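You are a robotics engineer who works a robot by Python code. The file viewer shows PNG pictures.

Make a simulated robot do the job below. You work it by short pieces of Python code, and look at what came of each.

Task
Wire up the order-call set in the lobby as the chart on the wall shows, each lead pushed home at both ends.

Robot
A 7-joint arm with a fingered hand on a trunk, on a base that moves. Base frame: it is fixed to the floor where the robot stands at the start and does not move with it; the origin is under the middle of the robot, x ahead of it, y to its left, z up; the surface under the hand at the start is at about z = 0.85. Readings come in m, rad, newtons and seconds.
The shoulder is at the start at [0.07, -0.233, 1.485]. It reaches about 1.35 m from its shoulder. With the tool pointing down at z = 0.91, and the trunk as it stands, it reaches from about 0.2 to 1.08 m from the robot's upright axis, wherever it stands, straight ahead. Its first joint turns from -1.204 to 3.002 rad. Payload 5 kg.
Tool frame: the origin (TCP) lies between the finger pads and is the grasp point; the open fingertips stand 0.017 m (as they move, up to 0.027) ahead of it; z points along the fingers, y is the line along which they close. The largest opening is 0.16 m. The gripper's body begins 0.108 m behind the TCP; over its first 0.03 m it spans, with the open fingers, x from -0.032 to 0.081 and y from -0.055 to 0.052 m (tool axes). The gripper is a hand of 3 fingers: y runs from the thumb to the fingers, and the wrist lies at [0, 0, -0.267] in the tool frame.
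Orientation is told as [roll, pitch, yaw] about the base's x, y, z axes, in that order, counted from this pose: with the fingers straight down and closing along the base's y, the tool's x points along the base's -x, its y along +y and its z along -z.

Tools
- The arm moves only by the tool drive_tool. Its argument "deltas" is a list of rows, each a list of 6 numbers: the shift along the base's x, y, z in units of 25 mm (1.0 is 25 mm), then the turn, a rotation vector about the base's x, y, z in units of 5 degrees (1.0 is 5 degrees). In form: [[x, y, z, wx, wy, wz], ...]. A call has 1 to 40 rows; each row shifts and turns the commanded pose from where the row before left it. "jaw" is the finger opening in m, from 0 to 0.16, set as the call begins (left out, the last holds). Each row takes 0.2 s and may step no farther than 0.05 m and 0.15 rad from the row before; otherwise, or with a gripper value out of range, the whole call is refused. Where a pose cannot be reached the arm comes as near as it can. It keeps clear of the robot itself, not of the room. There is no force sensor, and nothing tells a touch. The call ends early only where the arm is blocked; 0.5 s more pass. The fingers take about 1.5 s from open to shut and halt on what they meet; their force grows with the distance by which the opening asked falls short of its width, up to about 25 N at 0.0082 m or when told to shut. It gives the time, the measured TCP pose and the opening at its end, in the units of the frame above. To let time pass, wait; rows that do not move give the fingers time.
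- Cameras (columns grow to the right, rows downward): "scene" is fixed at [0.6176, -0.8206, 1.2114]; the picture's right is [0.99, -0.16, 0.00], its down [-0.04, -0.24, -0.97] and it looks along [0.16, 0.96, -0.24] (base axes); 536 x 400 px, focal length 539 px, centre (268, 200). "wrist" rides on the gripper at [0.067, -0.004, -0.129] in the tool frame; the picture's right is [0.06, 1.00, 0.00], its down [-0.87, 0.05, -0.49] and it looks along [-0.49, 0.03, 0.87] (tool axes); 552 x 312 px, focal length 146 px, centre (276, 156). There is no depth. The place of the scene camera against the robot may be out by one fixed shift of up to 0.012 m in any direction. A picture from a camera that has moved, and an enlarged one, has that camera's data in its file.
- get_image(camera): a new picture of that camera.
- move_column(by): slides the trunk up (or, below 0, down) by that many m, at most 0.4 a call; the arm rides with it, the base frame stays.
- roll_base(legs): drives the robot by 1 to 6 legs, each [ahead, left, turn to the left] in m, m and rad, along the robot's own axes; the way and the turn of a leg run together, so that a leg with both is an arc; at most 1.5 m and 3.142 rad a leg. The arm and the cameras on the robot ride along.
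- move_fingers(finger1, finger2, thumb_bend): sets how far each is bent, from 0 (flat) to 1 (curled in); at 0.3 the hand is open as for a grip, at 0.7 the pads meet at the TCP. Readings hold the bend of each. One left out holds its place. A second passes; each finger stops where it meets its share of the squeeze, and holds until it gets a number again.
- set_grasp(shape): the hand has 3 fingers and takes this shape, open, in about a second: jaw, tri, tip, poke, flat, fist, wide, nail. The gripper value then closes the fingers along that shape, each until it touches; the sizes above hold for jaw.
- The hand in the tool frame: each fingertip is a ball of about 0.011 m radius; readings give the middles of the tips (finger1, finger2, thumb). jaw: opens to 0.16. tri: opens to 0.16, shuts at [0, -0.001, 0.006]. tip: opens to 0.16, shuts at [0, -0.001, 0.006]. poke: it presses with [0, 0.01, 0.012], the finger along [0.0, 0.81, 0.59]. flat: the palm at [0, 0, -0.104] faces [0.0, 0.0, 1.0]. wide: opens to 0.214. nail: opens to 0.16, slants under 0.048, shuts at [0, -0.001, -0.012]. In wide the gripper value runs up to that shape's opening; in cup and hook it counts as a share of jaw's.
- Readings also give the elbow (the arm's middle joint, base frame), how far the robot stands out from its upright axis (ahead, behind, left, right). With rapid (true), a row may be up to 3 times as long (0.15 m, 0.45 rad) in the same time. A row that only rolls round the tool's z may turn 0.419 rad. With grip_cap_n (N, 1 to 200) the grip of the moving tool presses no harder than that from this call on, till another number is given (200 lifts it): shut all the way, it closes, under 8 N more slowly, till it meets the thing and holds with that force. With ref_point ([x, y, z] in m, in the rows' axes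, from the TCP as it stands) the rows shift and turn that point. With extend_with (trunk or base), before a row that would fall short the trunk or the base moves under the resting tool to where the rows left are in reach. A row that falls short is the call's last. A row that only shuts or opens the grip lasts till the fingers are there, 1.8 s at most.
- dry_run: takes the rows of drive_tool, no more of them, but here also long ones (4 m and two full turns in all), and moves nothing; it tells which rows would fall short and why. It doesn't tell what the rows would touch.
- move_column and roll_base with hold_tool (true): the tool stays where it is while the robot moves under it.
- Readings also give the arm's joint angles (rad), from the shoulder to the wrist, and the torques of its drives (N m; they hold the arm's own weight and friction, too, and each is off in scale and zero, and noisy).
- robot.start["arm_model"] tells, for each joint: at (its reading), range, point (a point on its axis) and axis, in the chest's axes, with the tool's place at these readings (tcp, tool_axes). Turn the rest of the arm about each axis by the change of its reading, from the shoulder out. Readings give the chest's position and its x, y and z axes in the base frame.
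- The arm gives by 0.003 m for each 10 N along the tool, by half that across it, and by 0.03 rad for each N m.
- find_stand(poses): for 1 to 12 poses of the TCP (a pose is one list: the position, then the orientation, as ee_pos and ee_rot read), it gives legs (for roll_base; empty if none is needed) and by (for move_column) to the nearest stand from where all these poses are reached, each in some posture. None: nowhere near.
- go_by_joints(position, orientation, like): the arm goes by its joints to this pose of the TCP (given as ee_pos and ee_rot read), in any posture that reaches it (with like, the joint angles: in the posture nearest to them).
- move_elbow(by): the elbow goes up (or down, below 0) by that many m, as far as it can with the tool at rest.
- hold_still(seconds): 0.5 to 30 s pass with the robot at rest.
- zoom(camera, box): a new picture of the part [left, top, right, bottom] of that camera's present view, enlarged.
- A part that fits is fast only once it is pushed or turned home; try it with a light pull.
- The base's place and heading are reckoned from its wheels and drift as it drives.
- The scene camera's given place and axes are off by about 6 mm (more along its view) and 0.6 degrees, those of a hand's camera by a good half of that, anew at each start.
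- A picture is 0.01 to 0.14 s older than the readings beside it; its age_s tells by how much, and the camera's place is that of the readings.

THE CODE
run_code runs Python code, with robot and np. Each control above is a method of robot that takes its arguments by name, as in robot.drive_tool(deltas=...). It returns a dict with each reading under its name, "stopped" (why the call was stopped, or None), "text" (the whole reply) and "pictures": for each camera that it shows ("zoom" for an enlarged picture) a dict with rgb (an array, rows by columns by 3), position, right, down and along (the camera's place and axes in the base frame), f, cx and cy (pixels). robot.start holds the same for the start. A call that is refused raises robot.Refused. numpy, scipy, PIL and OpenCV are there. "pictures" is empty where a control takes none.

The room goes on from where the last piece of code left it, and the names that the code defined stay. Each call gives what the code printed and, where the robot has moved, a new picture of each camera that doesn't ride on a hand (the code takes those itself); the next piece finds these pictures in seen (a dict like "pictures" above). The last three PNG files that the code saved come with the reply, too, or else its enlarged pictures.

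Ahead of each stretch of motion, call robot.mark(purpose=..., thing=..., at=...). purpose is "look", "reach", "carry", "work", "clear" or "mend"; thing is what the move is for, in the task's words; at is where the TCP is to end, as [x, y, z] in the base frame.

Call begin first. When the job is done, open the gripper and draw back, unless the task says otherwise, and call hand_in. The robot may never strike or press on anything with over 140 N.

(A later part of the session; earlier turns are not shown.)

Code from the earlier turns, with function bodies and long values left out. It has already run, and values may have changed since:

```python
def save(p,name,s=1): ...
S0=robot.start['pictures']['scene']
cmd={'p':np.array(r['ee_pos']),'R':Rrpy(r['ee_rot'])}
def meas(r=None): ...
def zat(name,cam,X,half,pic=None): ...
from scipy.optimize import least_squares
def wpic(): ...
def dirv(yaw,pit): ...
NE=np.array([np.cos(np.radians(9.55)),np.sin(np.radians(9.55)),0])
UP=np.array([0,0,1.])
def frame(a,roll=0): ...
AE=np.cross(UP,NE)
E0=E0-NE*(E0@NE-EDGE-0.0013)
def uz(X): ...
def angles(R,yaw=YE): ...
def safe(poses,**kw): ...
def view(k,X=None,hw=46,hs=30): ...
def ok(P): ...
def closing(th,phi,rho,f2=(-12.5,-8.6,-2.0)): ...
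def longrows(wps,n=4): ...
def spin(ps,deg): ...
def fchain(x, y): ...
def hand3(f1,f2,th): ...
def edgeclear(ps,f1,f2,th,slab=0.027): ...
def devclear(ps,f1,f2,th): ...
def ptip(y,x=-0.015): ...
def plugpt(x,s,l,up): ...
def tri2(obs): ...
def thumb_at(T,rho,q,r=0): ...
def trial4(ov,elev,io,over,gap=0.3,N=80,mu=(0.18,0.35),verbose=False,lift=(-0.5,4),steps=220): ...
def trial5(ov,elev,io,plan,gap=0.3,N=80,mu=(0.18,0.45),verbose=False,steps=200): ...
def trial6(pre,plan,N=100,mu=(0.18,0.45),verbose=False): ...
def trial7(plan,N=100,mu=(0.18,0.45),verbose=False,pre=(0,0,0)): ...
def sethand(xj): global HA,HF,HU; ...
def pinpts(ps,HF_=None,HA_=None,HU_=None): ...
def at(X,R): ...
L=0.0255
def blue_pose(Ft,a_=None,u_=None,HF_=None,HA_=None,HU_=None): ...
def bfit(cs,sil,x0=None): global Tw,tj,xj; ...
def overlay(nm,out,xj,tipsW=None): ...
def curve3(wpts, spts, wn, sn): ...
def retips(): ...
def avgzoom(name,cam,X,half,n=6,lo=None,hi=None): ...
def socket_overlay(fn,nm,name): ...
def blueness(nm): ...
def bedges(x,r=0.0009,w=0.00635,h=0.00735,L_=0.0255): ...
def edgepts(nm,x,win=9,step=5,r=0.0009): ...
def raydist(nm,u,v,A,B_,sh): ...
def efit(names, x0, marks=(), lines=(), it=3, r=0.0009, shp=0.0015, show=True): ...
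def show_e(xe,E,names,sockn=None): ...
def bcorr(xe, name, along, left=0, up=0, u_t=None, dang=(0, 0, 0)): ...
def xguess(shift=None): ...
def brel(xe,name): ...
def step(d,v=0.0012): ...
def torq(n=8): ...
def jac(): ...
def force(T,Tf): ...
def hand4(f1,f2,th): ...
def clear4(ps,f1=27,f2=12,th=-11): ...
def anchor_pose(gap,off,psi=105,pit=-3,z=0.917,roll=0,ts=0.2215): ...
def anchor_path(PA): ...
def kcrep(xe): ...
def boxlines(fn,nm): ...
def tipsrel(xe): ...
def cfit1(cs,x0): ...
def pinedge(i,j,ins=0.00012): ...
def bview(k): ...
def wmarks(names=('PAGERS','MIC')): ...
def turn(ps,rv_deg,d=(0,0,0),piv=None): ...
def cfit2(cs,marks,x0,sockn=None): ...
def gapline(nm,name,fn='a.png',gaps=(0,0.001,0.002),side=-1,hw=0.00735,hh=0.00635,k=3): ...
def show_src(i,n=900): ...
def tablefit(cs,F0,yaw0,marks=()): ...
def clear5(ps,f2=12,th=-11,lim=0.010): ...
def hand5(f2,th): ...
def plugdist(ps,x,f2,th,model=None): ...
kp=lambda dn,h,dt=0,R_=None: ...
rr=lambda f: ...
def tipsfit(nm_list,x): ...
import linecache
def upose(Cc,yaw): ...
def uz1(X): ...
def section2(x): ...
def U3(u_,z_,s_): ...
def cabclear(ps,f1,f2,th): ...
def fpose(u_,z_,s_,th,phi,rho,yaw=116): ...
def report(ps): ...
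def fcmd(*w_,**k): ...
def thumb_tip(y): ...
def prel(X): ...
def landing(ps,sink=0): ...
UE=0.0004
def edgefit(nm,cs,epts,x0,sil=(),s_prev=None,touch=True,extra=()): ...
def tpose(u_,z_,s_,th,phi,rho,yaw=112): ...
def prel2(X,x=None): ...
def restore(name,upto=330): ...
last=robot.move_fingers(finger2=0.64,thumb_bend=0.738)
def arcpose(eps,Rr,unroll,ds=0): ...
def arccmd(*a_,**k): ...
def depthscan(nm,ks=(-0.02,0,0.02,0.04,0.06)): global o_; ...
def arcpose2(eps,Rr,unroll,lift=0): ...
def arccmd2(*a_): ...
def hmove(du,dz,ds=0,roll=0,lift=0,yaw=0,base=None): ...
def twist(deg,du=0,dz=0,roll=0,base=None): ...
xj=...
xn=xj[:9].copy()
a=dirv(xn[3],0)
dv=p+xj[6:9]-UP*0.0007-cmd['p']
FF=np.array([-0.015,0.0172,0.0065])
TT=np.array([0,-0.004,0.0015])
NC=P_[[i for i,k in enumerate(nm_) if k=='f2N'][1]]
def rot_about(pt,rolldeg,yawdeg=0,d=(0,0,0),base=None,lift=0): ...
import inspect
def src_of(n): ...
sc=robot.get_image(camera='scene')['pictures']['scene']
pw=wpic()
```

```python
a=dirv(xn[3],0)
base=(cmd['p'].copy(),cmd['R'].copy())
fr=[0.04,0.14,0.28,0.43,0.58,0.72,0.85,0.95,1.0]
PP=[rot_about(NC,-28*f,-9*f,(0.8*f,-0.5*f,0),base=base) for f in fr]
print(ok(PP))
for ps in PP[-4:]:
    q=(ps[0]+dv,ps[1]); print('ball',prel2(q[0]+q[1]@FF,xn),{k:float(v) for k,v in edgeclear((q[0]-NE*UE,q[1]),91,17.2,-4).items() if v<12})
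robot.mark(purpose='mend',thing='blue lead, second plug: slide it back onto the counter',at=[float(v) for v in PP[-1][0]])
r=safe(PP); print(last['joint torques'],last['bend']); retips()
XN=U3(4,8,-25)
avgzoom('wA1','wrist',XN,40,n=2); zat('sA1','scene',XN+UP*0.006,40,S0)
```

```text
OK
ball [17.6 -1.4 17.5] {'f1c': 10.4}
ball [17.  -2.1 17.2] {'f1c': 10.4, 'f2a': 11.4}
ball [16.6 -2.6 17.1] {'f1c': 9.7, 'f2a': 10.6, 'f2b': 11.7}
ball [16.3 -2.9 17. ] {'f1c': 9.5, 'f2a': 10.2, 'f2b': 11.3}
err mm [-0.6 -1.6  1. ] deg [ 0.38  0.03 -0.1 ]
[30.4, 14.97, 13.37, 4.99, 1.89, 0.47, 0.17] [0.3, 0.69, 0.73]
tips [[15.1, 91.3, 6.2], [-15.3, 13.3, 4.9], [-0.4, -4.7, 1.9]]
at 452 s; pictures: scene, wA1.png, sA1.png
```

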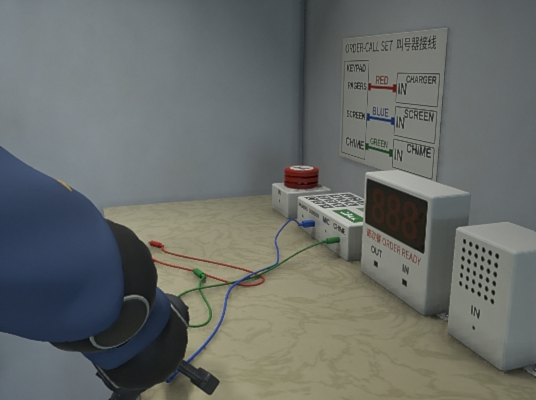

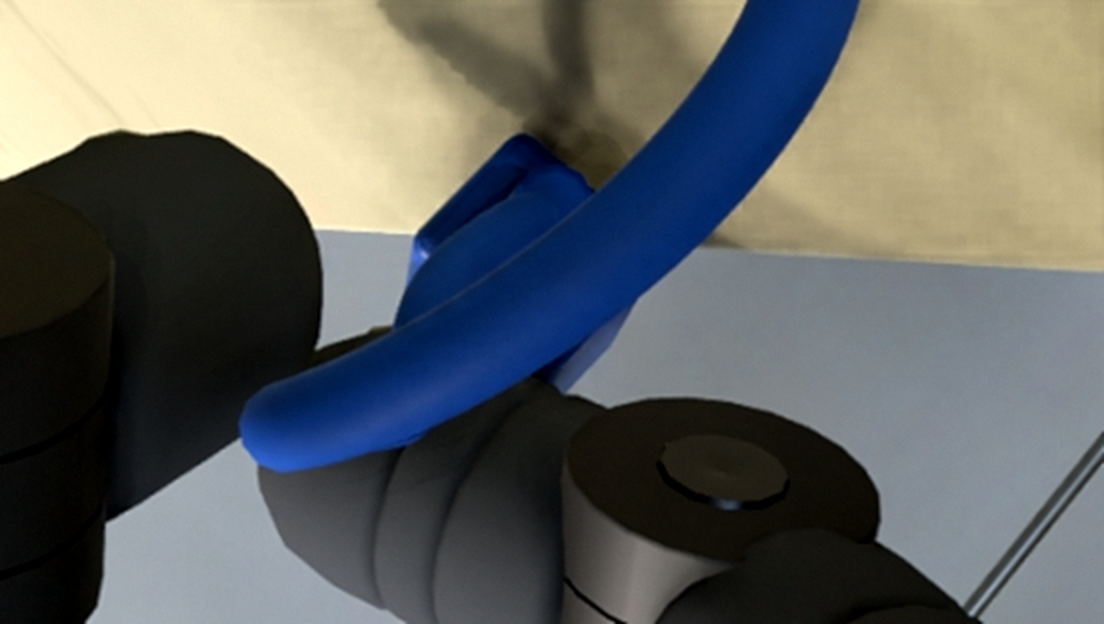

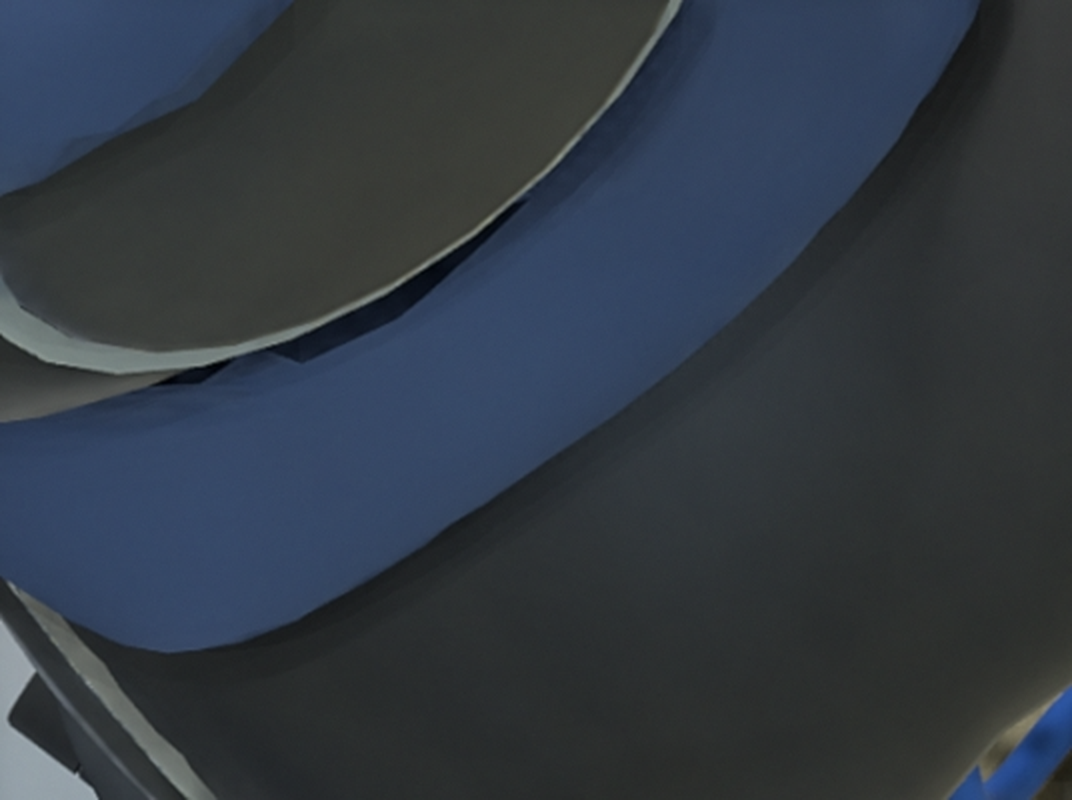

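```python
x0=np.r_[xn[:6],np.array([0.0,0.0,0.0])]; x0[6:9]=xj[6:9]
overlay('wA1','a.png',x0)
avgzoom('wA2','wrist',U3(3,8,-28),22,n=6)
p,R=meas(); print('f2',uz(p+R@np.array(last['fingertips'][1])),'th',uz(p+R@np.array(last['fingertips'][2])),'shift prev',xj[6:9])
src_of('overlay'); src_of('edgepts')
```

```text
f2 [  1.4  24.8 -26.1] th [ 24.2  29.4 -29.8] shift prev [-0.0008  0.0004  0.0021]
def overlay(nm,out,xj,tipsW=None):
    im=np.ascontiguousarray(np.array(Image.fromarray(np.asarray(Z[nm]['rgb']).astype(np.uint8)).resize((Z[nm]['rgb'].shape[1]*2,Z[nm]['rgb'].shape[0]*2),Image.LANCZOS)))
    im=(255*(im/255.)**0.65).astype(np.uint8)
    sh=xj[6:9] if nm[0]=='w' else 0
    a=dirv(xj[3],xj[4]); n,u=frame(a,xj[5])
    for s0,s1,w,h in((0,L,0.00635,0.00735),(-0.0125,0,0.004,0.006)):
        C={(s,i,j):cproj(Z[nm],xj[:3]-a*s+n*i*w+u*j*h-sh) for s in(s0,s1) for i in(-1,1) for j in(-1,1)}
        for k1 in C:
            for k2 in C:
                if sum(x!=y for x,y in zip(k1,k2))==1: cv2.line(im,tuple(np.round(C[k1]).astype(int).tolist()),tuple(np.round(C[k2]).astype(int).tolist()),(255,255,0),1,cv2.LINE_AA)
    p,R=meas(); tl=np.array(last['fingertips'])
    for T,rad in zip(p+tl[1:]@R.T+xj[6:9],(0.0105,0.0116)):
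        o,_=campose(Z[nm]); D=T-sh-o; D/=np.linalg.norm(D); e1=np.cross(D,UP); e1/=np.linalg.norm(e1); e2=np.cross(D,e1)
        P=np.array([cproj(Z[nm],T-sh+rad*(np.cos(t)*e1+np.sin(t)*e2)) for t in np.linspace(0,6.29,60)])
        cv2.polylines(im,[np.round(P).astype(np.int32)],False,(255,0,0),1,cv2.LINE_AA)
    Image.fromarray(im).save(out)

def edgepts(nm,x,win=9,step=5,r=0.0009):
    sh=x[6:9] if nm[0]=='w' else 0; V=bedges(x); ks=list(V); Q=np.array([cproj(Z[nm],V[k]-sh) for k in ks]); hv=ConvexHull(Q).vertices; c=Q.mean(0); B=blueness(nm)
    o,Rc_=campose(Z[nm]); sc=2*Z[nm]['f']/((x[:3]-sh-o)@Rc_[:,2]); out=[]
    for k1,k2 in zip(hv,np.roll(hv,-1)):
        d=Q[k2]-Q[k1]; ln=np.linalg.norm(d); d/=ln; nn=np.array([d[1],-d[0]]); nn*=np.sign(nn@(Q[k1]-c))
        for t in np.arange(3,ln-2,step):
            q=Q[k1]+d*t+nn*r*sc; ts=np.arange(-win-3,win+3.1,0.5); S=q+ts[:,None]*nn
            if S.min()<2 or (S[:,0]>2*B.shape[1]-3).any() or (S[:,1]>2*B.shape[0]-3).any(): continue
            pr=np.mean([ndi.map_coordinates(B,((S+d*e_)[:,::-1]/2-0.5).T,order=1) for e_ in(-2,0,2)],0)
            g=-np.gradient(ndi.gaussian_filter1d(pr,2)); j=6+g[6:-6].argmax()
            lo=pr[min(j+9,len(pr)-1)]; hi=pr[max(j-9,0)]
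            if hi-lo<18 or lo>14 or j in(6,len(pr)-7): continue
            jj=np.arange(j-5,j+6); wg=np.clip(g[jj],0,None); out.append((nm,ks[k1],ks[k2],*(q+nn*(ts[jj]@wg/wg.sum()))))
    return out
at 452 s; pictures: a.png, wA2.png
```

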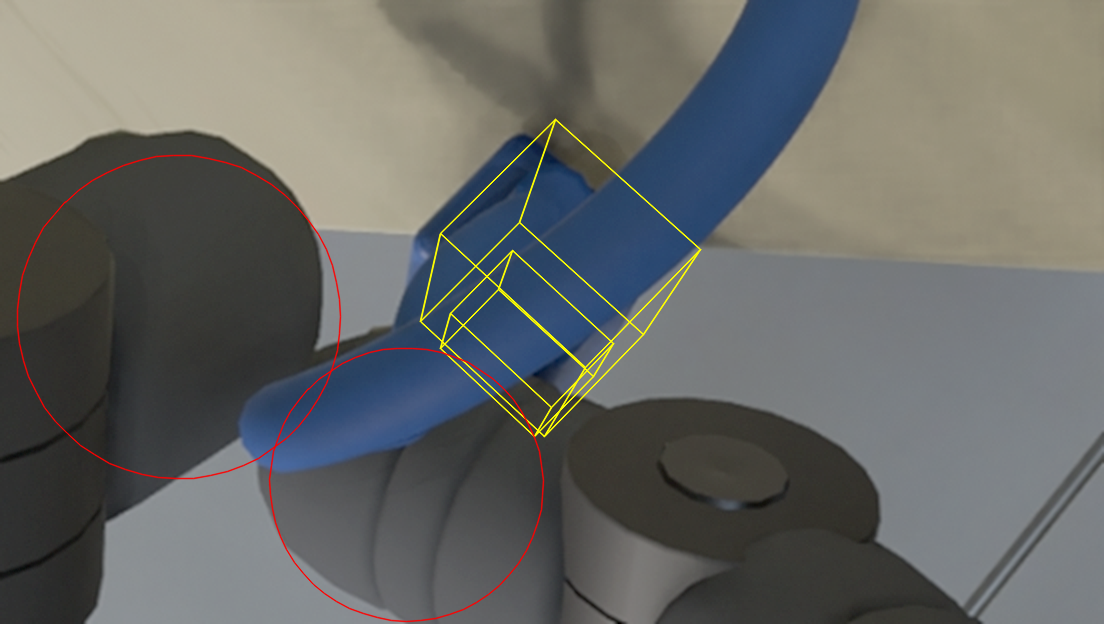

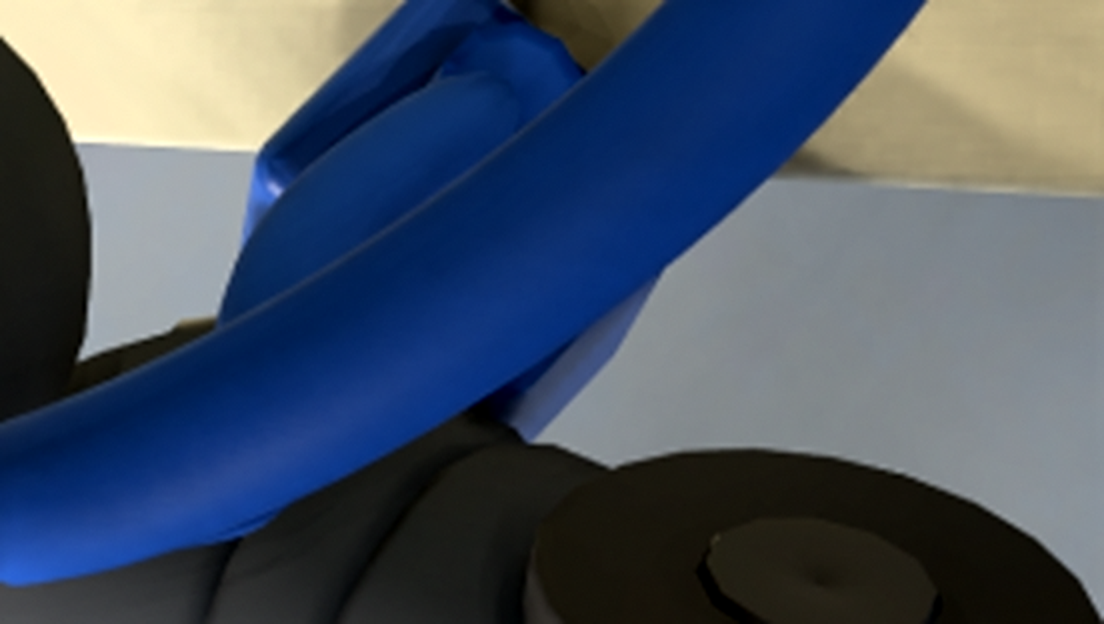

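```python
FF=np.array([-0.015,0.0145,0.0055])
base=(cmd['p'].copy(),cmd['R'].copy())
seqs=[(0.6,0.3,-0.3),(1.8,1.0,-1.2),(3.2,1.7,-2.4),(4.6,2.2,-3.6),(6,2.6,-5),(7.2,2.7,-6.2),(8,2.7,-7)]
PP=[hmove(du,dz,0,0,0,yw,base=base) for du,dz,yw in seqs]
for ps in PP[-2:]:
    q=(ps[0]+dv,ps[1]); print({k:float(v) for k,v in edgeclear((q[0]-NE*UE,q[1]),91,19,-4).items() if v<14})
robot.mark(purpose='mend',thing='blue lead, second plug: slide it back onto the counter',at=[float(v) for v in PP[-1][0]])
r=safe(PP); print(last['joint torques'],last['bend']); retips()
XN=U3(7,8,-27)
avgzoom('wA3','wrist',XN,36,n=3)
overlay('wA3','a.png',x0)
p,R=meas(); print('f2',uz(p+R@np.array(last['fingertips'][1])),'th',uz(p+R@np.array(last['fingertips'][2])))
```

```text
{'f1c': 13.6, 'f2a': 10.3, 'f2b': 10.7, 'f2N': 13.4}
{'f2a': 10.1, 'f2b': 10.4, 'f2N': 13.4}
err mm [-1.4 -0.2 -0.3] deg [0.17 0.09 0.01]
[32.84, 15.68, 15.35, 6.95, 2.26, 0.75, 0.23] [0.3, 0.68, 0.73]
tips [[15.2, 91.1, 6.3], [-15.1, 15.4, 5.9], [-0.3, -4.7, 1.9]]
f2 [  7.6  24.3 -24.4] th [ 31.1  30.8 -31.1]
at 454 s; pictures: scene, wA3.png, a.png
```

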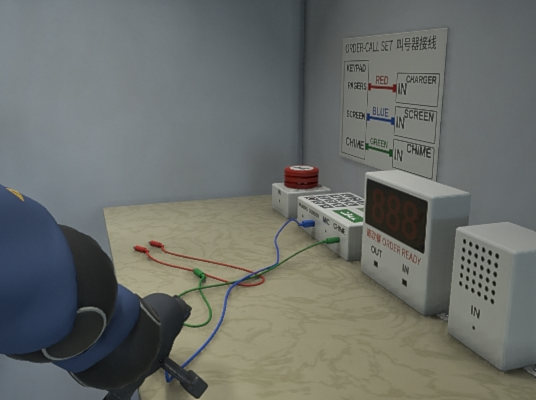

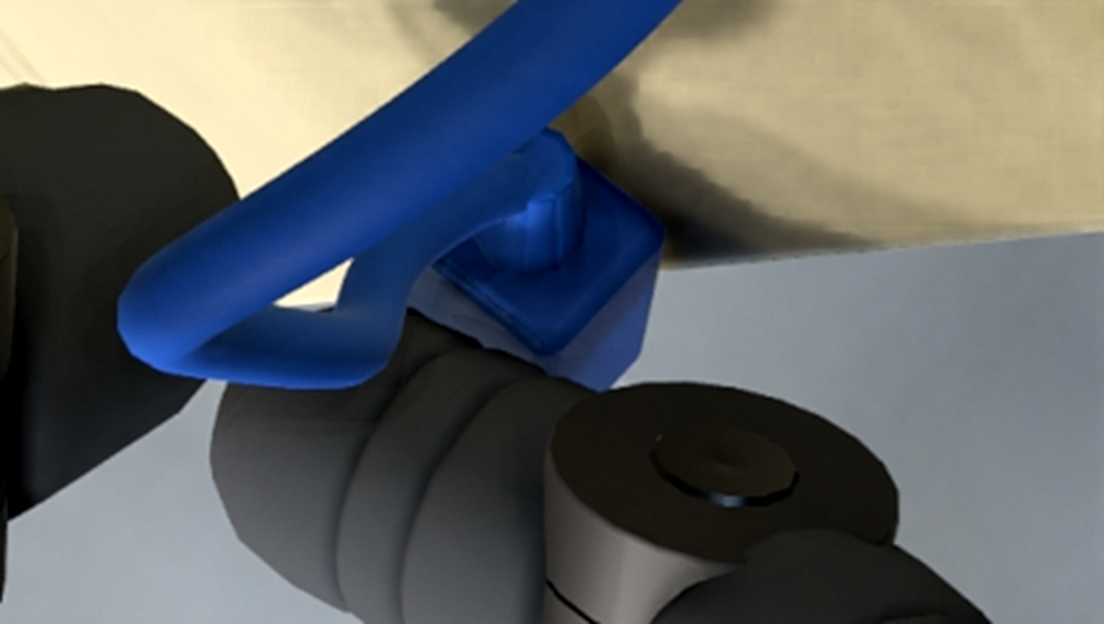

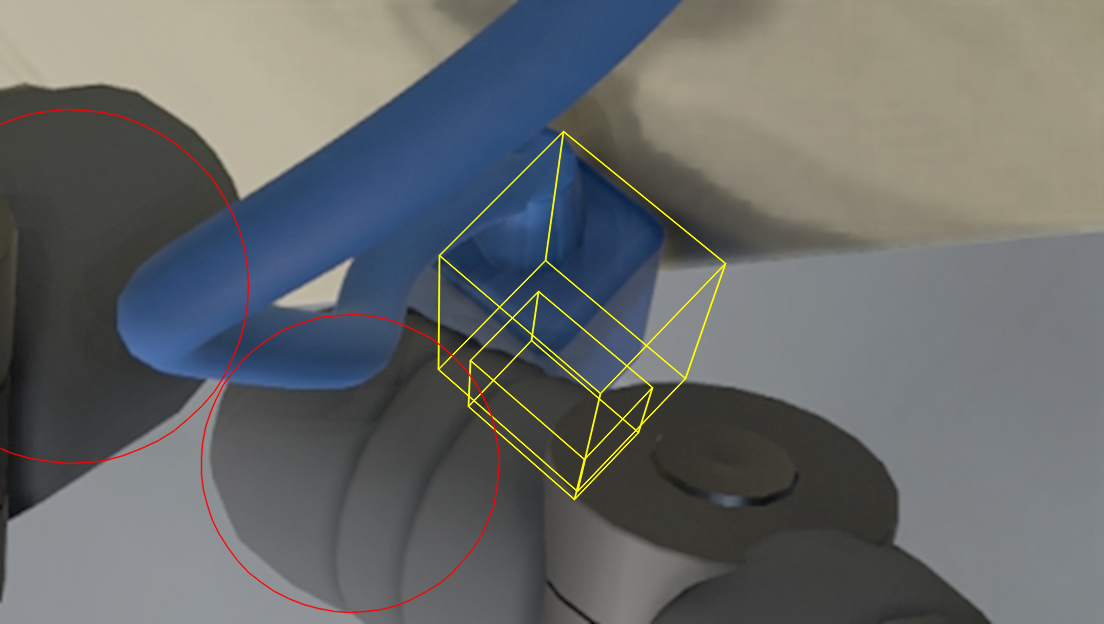

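```python
FF=np.array([-0.015,0.0158,0.006]); TT=np.array([0,-0.0045,0.0018])
cs=[('wA3',L,-1,1,548,128),('wA3',L,-1,-1,662,230),('wA3',L,1,-1,545,351),('wA3',L,1,1,433,260),('wA3',0,-1,-1,640,358)]
sil=[('wA3',2,u,v) for u,v in[(110,86),(178,118),(222,165),(240,200)]]+[('wA3',1,u,v) for u,v in[(225,385),(211,445),(222,505),(245,545)]]
x0=np.r_[xn[:6],xj[6:9]]; x0[:3]+=NE*0.007; x0[3]-=np.radians(8)
xj,Tw,tj,E=edgefit('wA3',cs,[(675,268),(850,254),(1095,233),(290,306),(330,303)],x0,sil,s_prev=None,touch=True); show_e(xj[:9],E,['wA3'])
depthscan('wA3',(-0.02,0,0.02,0.04,0.06))
```

```text
rms 1.22 n 29 ang [127.2   0.   93. ] shift [1.6 0.2 4.7] tips [[-14.7, 16.0, 6.8], [1.0, -4.5, 3.0]] lowest -0.1
f2 uz [  9.3  27.9 -24. ] left/up/behind [22.5 -4.1 31.8]
th uz [ 33.6  34.1 -30.9] left/up/behind [29.7 13.9 49.2]
chi -11 gap 5.7 | xi 170 gap -5.1 | iota 111.7
  s 0 [[-9.1, 11.9, 2.3], [-9.6, -0.8, 2.0], [3.4, -1.5, 8.8]] (BL,BR,TR)
  s 0.013 [[-3.0, 11.9, -9.2], [-3.6, -0.8, -9.6], [9.4, -1.5, -2.8]] (BL,BR,TR)
  s 0.0255 [[2.8, 11.9, -20.3], [2.2, -0.8, -20.6], [15.2, -1.5, -13.8]] (BL,BR,TR)
-0.02 f2 [23.5 -5.  35.2] gap 9.2 th [30.7 13.  52.6] gap 25.3 edge [[-4.5, -7.2, 23.1], [-4.8, -11.8, 32.0], [-5.0, -16.4, 40.8]]
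0 f2 [22.5 -4.1 31.8] gap 6.8 th [29.7 13.9 49.2] gap 22.3 edge [[-5.5, -6.4, 19.7], [-5.8, -11.0, 28.6], [-6.0, -15.6, 37.4]]
0.02 f2 [21.5 -3.3 28.4] gap 4.9 th [28.7 14.7 45.8] gap 19.5 edge [[-6.5, -5.5, 16.3], [-6.8, -10.1, 25.1], [-7.0, -14.8, 34.0]]
0.04 f2 [20.5 -2.5 24.9] gap 3.7 th [27.7 15.5 42.3] gap 16.8 edge [[-7.5, -4.7, 12.8], [-7.8, -9.3, 21.7], [-8.0, -13.9, 30.5]]
0.06 f2 [19.5 -1.6 21.5] gap 2.7 th [26.7 16.4 38.9] gap 14.4 edge [[-8.5, -3.8, 9.4], [-8.8, -8.5, 18.3], [-9.0, -13.1, 27.1]]
at 454 s; pictures: a.png
```

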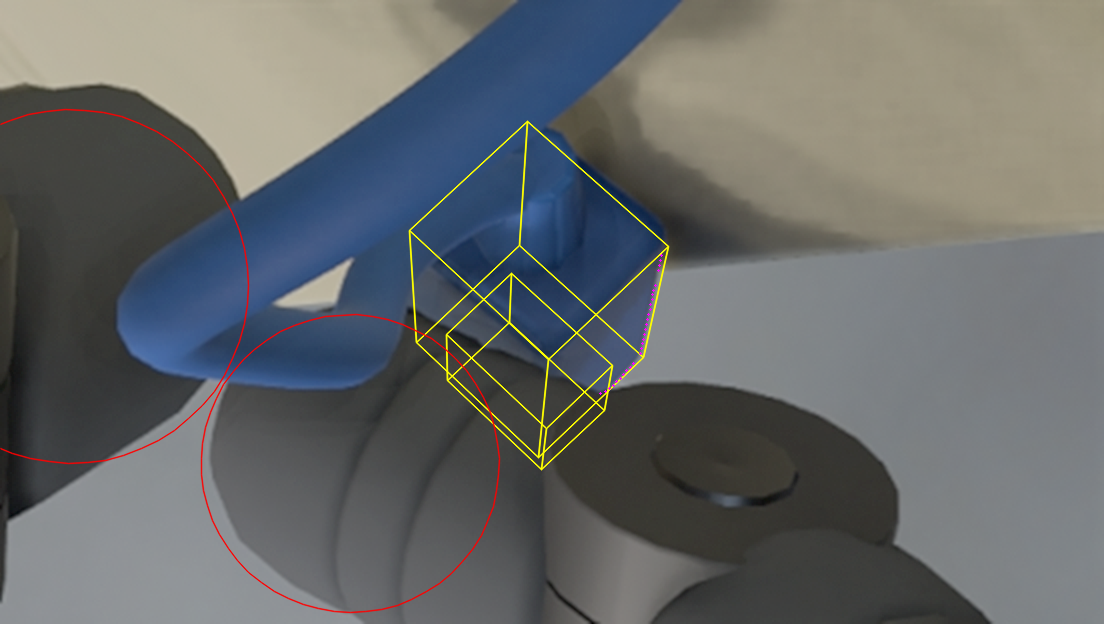

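```python
avgzoom('wA4','wrist',xj[:3]-dirv(xj[3],0)*0.016-xj[6:9],24,n=8,lo=0,hi=110)
sc=robot.get_image(camera='scene')['pictures']['scene']
zat('sA4','scene',U3(5,8,-20),30,sc)
```

```text
at 454 s; pictures: wA4.png, sA4.png
```

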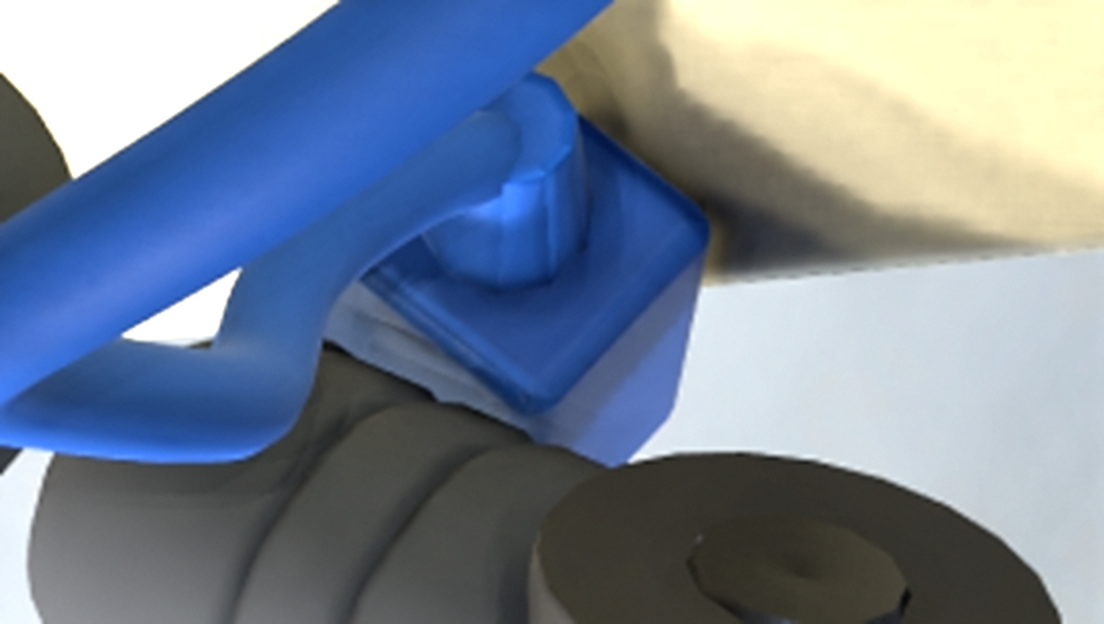

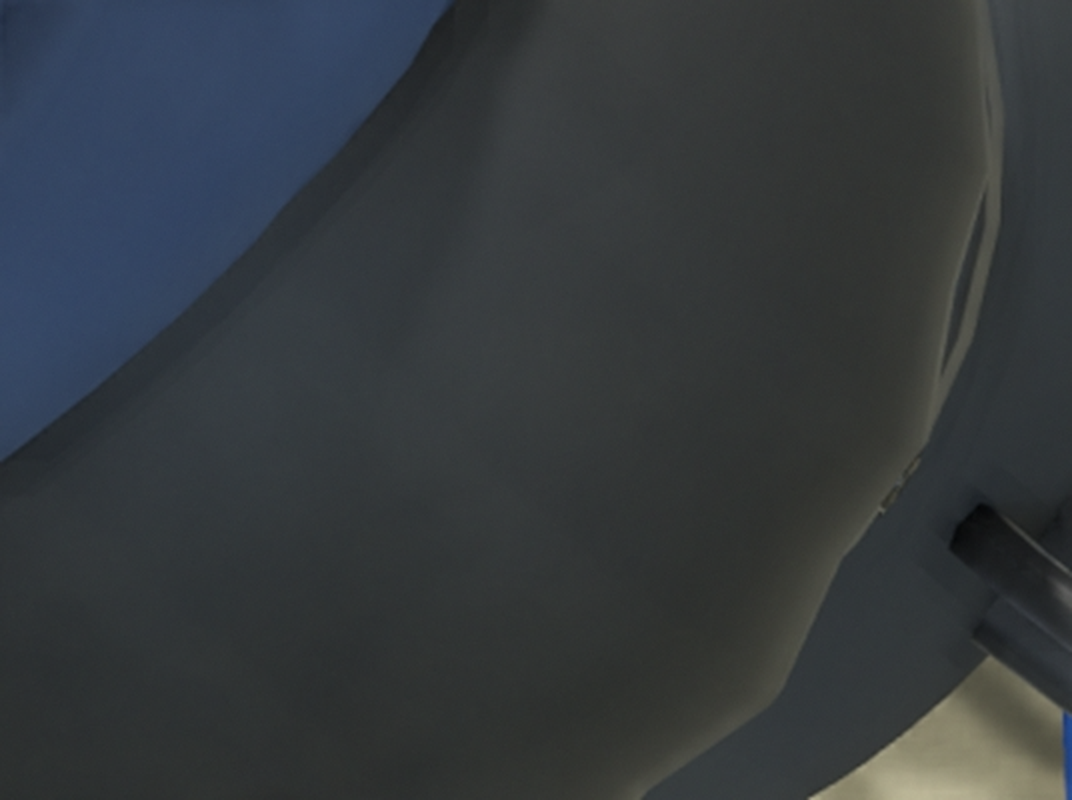

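```python
def linefit(nm,lines,epts,x0,flat=True,shp=0.0015,sh0=None,roll0=90):
    A=E0+NE*UE; B_=A+AE; sh0=np.zeros(3) if sh0 is None else sh0
    def res(x):
        a=dirv(x[3],x[4]); n,u=frame(a,x[5]); o=[]
        V=lambda s,i,j:x[:3]-a*s+n*i*0.00625+u*j*0.00725
        for k1,k2,pts in lines:
            for uv in pts: o.append(raydist(nm,*uv,V(*k1),V(*k2),x[6:9])[0]/0.0002)
        for uv in epts: o.append(raydist(nm,*uv,A,B_,x[6:9])[0]/0.0002)
        if flat: o+=[(x[2]-0.8498-0.00635)/0.0004,x[4]/0.01,(x[5]-np.radians(roll0))/0.03]
        return np.r_[o,(x[6:9]-sh0)/shp]
    s=least_squares(res,x0[:9],x_scale=[1e-3]*3+[0.02]*3+[1e-3]*3); x=s.x
    print('rms %.2f'%np.sqrt(np.mean(s.fun**2)),np.degrees(x[3:6]).round(1),'shift',(x[6:9]*1000).round(1)); section2(x)
    p,R=meas()
    for k,t in(('f2',FF),('th',TT)): X=p+x[6:9]+R@t; print(k,uz(X),prel2(X,x))
    return x
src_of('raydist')
lines=[((L,-1,1),(L,-1,-1),[(584,119),(700,210)]),((L,-1,-1),(L,1,-1),[(700,252),(548,408)]),((L,1,-1),(L,1,1),[(520,408),(362,284)]),((L,-1,-1),(0,-1,-1),[(706,255),(675,405)]),((0,-1,-1),(0,1,-1),[(668,419),(627,461)])]
xa=linefit('wA4',lines,[(715,287),(900,269),(1095,251),(130,339),(205,340)],xj); overlay('wA4','a.png',xa)
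```

```text
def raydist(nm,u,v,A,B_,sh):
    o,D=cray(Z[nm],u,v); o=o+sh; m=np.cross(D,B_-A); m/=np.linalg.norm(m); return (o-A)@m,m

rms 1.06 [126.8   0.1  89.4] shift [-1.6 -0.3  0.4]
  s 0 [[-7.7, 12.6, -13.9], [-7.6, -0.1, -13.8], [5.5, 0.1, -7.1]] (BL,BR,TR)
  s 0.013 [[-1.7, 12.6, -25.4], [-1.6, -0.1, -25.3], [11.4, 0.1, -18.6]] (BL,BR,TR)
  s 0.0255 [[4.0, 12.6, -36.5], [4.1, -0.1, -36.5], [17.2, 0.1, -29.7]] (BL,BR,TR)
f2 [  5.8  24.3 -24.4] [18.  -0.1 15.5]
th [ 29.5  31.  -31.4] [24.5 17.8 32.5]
at 454 s; pictures: a.png
```

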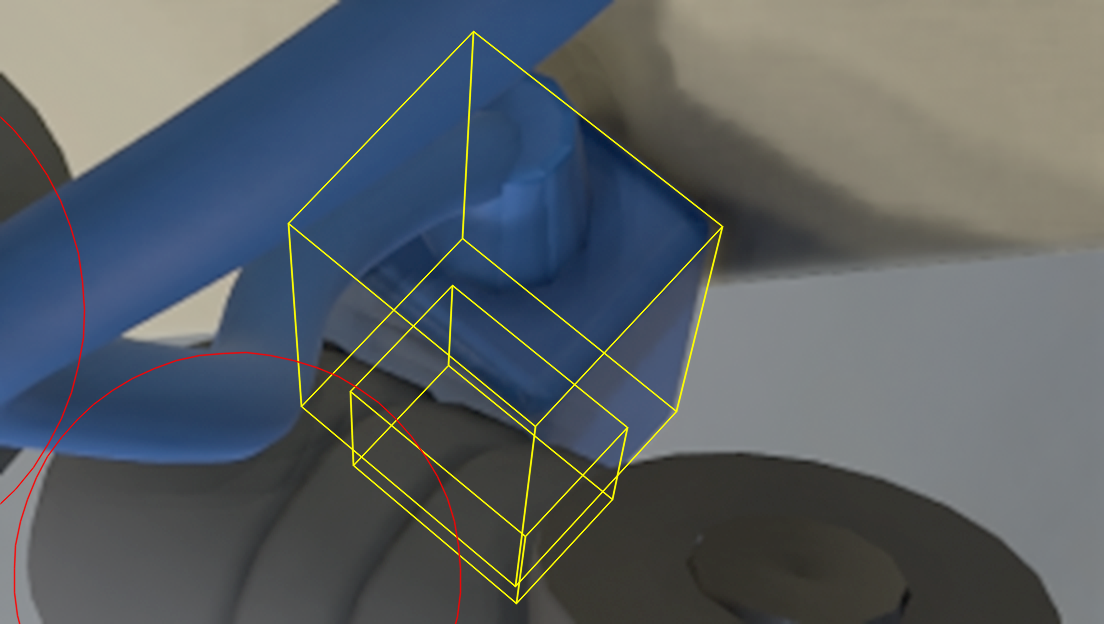

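```python
base=(cmd['p'].copy(),cmd['R'].copy())
print('y axis in u,z,s',[round(float(cmd['R'][:,1]@v),2) for v in (NE,UP,AE)],'z axis',[round(float(cmd['R'][:,2]@v),2) for v in (NE,UP,AE)])
seqs=[(0.5,0.4,0),(1.4,1.2,0.1),(2.4,2.0,0.3),(3.2,2.7,0.5),(3.6,3.0,0.6)]
PP=[hmove(du,dz,ds,0,0,0,base=base) for du,dz,ds in seqs]
robot.mark(purpose='mend',thing='blue lead, second plug: slide it back onto the counter',at=[float(v) for v in PP[-1][0]])
r=safe(PP); print(last['joint torques'],last['bend']); retips()
avgzoom('wA5','wrist',xa[:3]-dirv(xa[3],0)*0.016-xa[6:9],30,n=4,lo=0,hi=130)
p,R=meas(); print('f2',uz(p+R@np.array(last['fingertips'][1])),'th',uz(p+R@np.array(last['fingertips'][2])))
overlay('wA5','a.png',xa)
```

```text
y axis in u,z,s [-0.73, -0.66, -0.2] z axis [0.21, -0.49, 0.85]
err mm [-0.5  1.3  1.3] deg [ 0.29 -0.09 -0.12]
[31.87, 16.3, 14.75, 7.84, 2.13, 0.9, 0.26] [0.3, 0.67, 0.73]
tips [[15.3, 91.1, 6.3], [-15.0, 16.1, 5.9], [-0.1, -4.9, 1.9]]
f2 [ 11.9  28.2 -22.6] th [ 36.   35.4 -29.2]
at 455 s; pictures: scene, wA5.png, a.png
```

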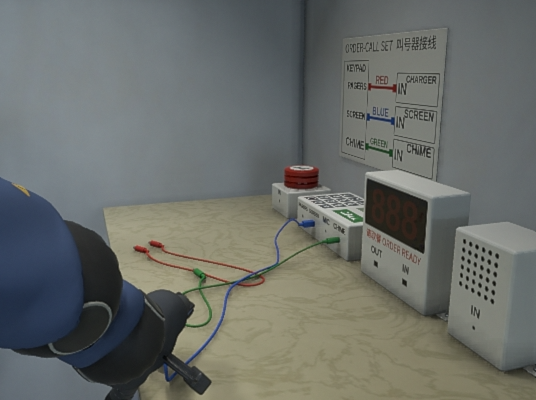

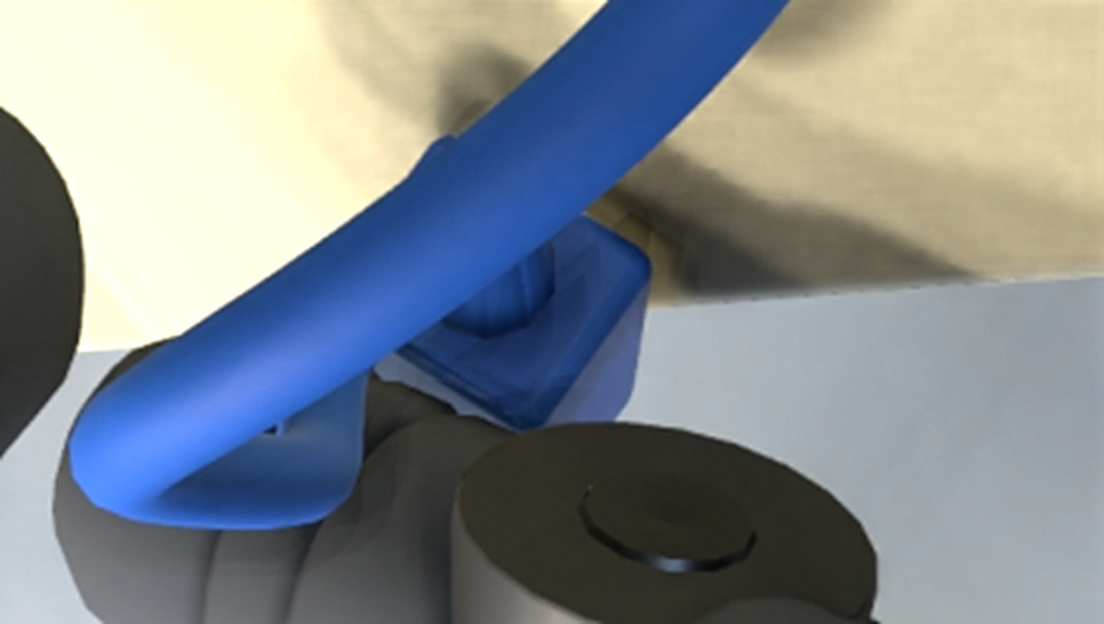

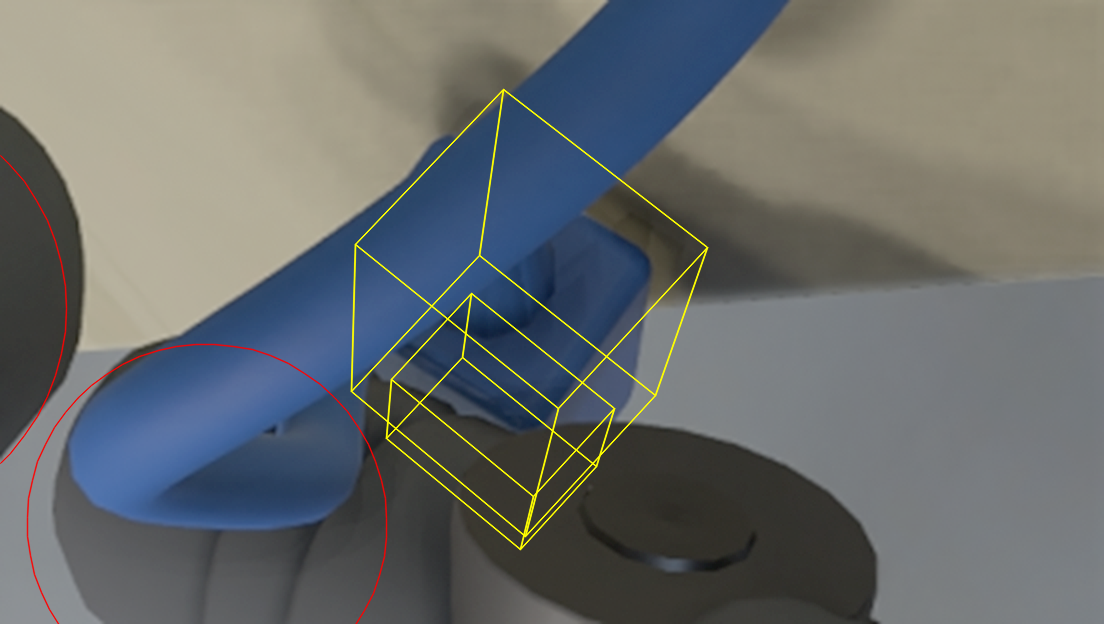

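```python
FF=np.array([-0.015,0.0162,0.006])
lines=[((L,-1,1),(L,-1,-1),[(586,216),(640,251)]),((L,-1,-1),(L,1,-1),[(640,282),(545,420)]),((L,1,-1),(L,1,1),[(510,426),(400,353)]),((L,-1,-1),(0,-1,-1),[(649,290),(634,385)]),((0,-1,-1),(0,1,-1),[(629,400),(616,419)]),((L,-1,1),(L,1,1),[(436,141),(410,175)])]
xb_=linefit('wA5',lines,[(660,307),(900,290),(1095,278),(85,352),(125,349)],xa,flat=False,sh0=xa[6:9],shp=0.001); overlay('wA5','a.png',xb_)
x=xb_; a_=dirv(x[3],x[4]); n_,u_=frame(a_,x[5]); print('edge in plug frame',[prel2(U3(0.4,0,s_),x).tolist() for s_ in(-10,-20,-30)])
p,R=meas(); nm_,P_,rad_=hand3(91,16.2,-4.5)
for k_,q,r_ in zip(nm_,P_,rad_):
    if k_ in('f2N',): X=p+x[6:9]+R@q; print(k_,prel2(X,x),uz(X))
```

```text
rms 1.39 [128.   -3.3  82.7] shift [-1.4 -0.2 -0.4]
  s 0 [[-9.0, 11.8, -11.4], [-7.2, -0.8, -11.3], [5.5, 1.1, -4.3]] (BL,BR,TR)
  s 0.013 [[-2.8, 12.5, -22.8], [-1.0, -0.1, -22.7], [11.7, 1.8, -15.7]] (BL,BR,TR)
  s 0.0255 [[3.1, 13.2, -33.8], [4.9, 0.7, -33.7], [17.7, 2.5, -26.6]] (BL,BR,TR)
f2 [ 10.4  27.7 -22.5] [19.6  6.2 19.9]
th [ 34.4  34.8 -29.4] [23.3 24.6 37.7]
edge in plug frame [[-6.6, -0.0, 2.5], [-6.5, -4.8, 11.3], [-6.4, -9.6, 20.1]]
f2N [16.4 12.8  6.1] [10.  24.7 -7.2]
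f2N [ 8.6 15.9 14.6] [ 17.9  17.8 -13.1]
at 455 s; pictures: a.png
```

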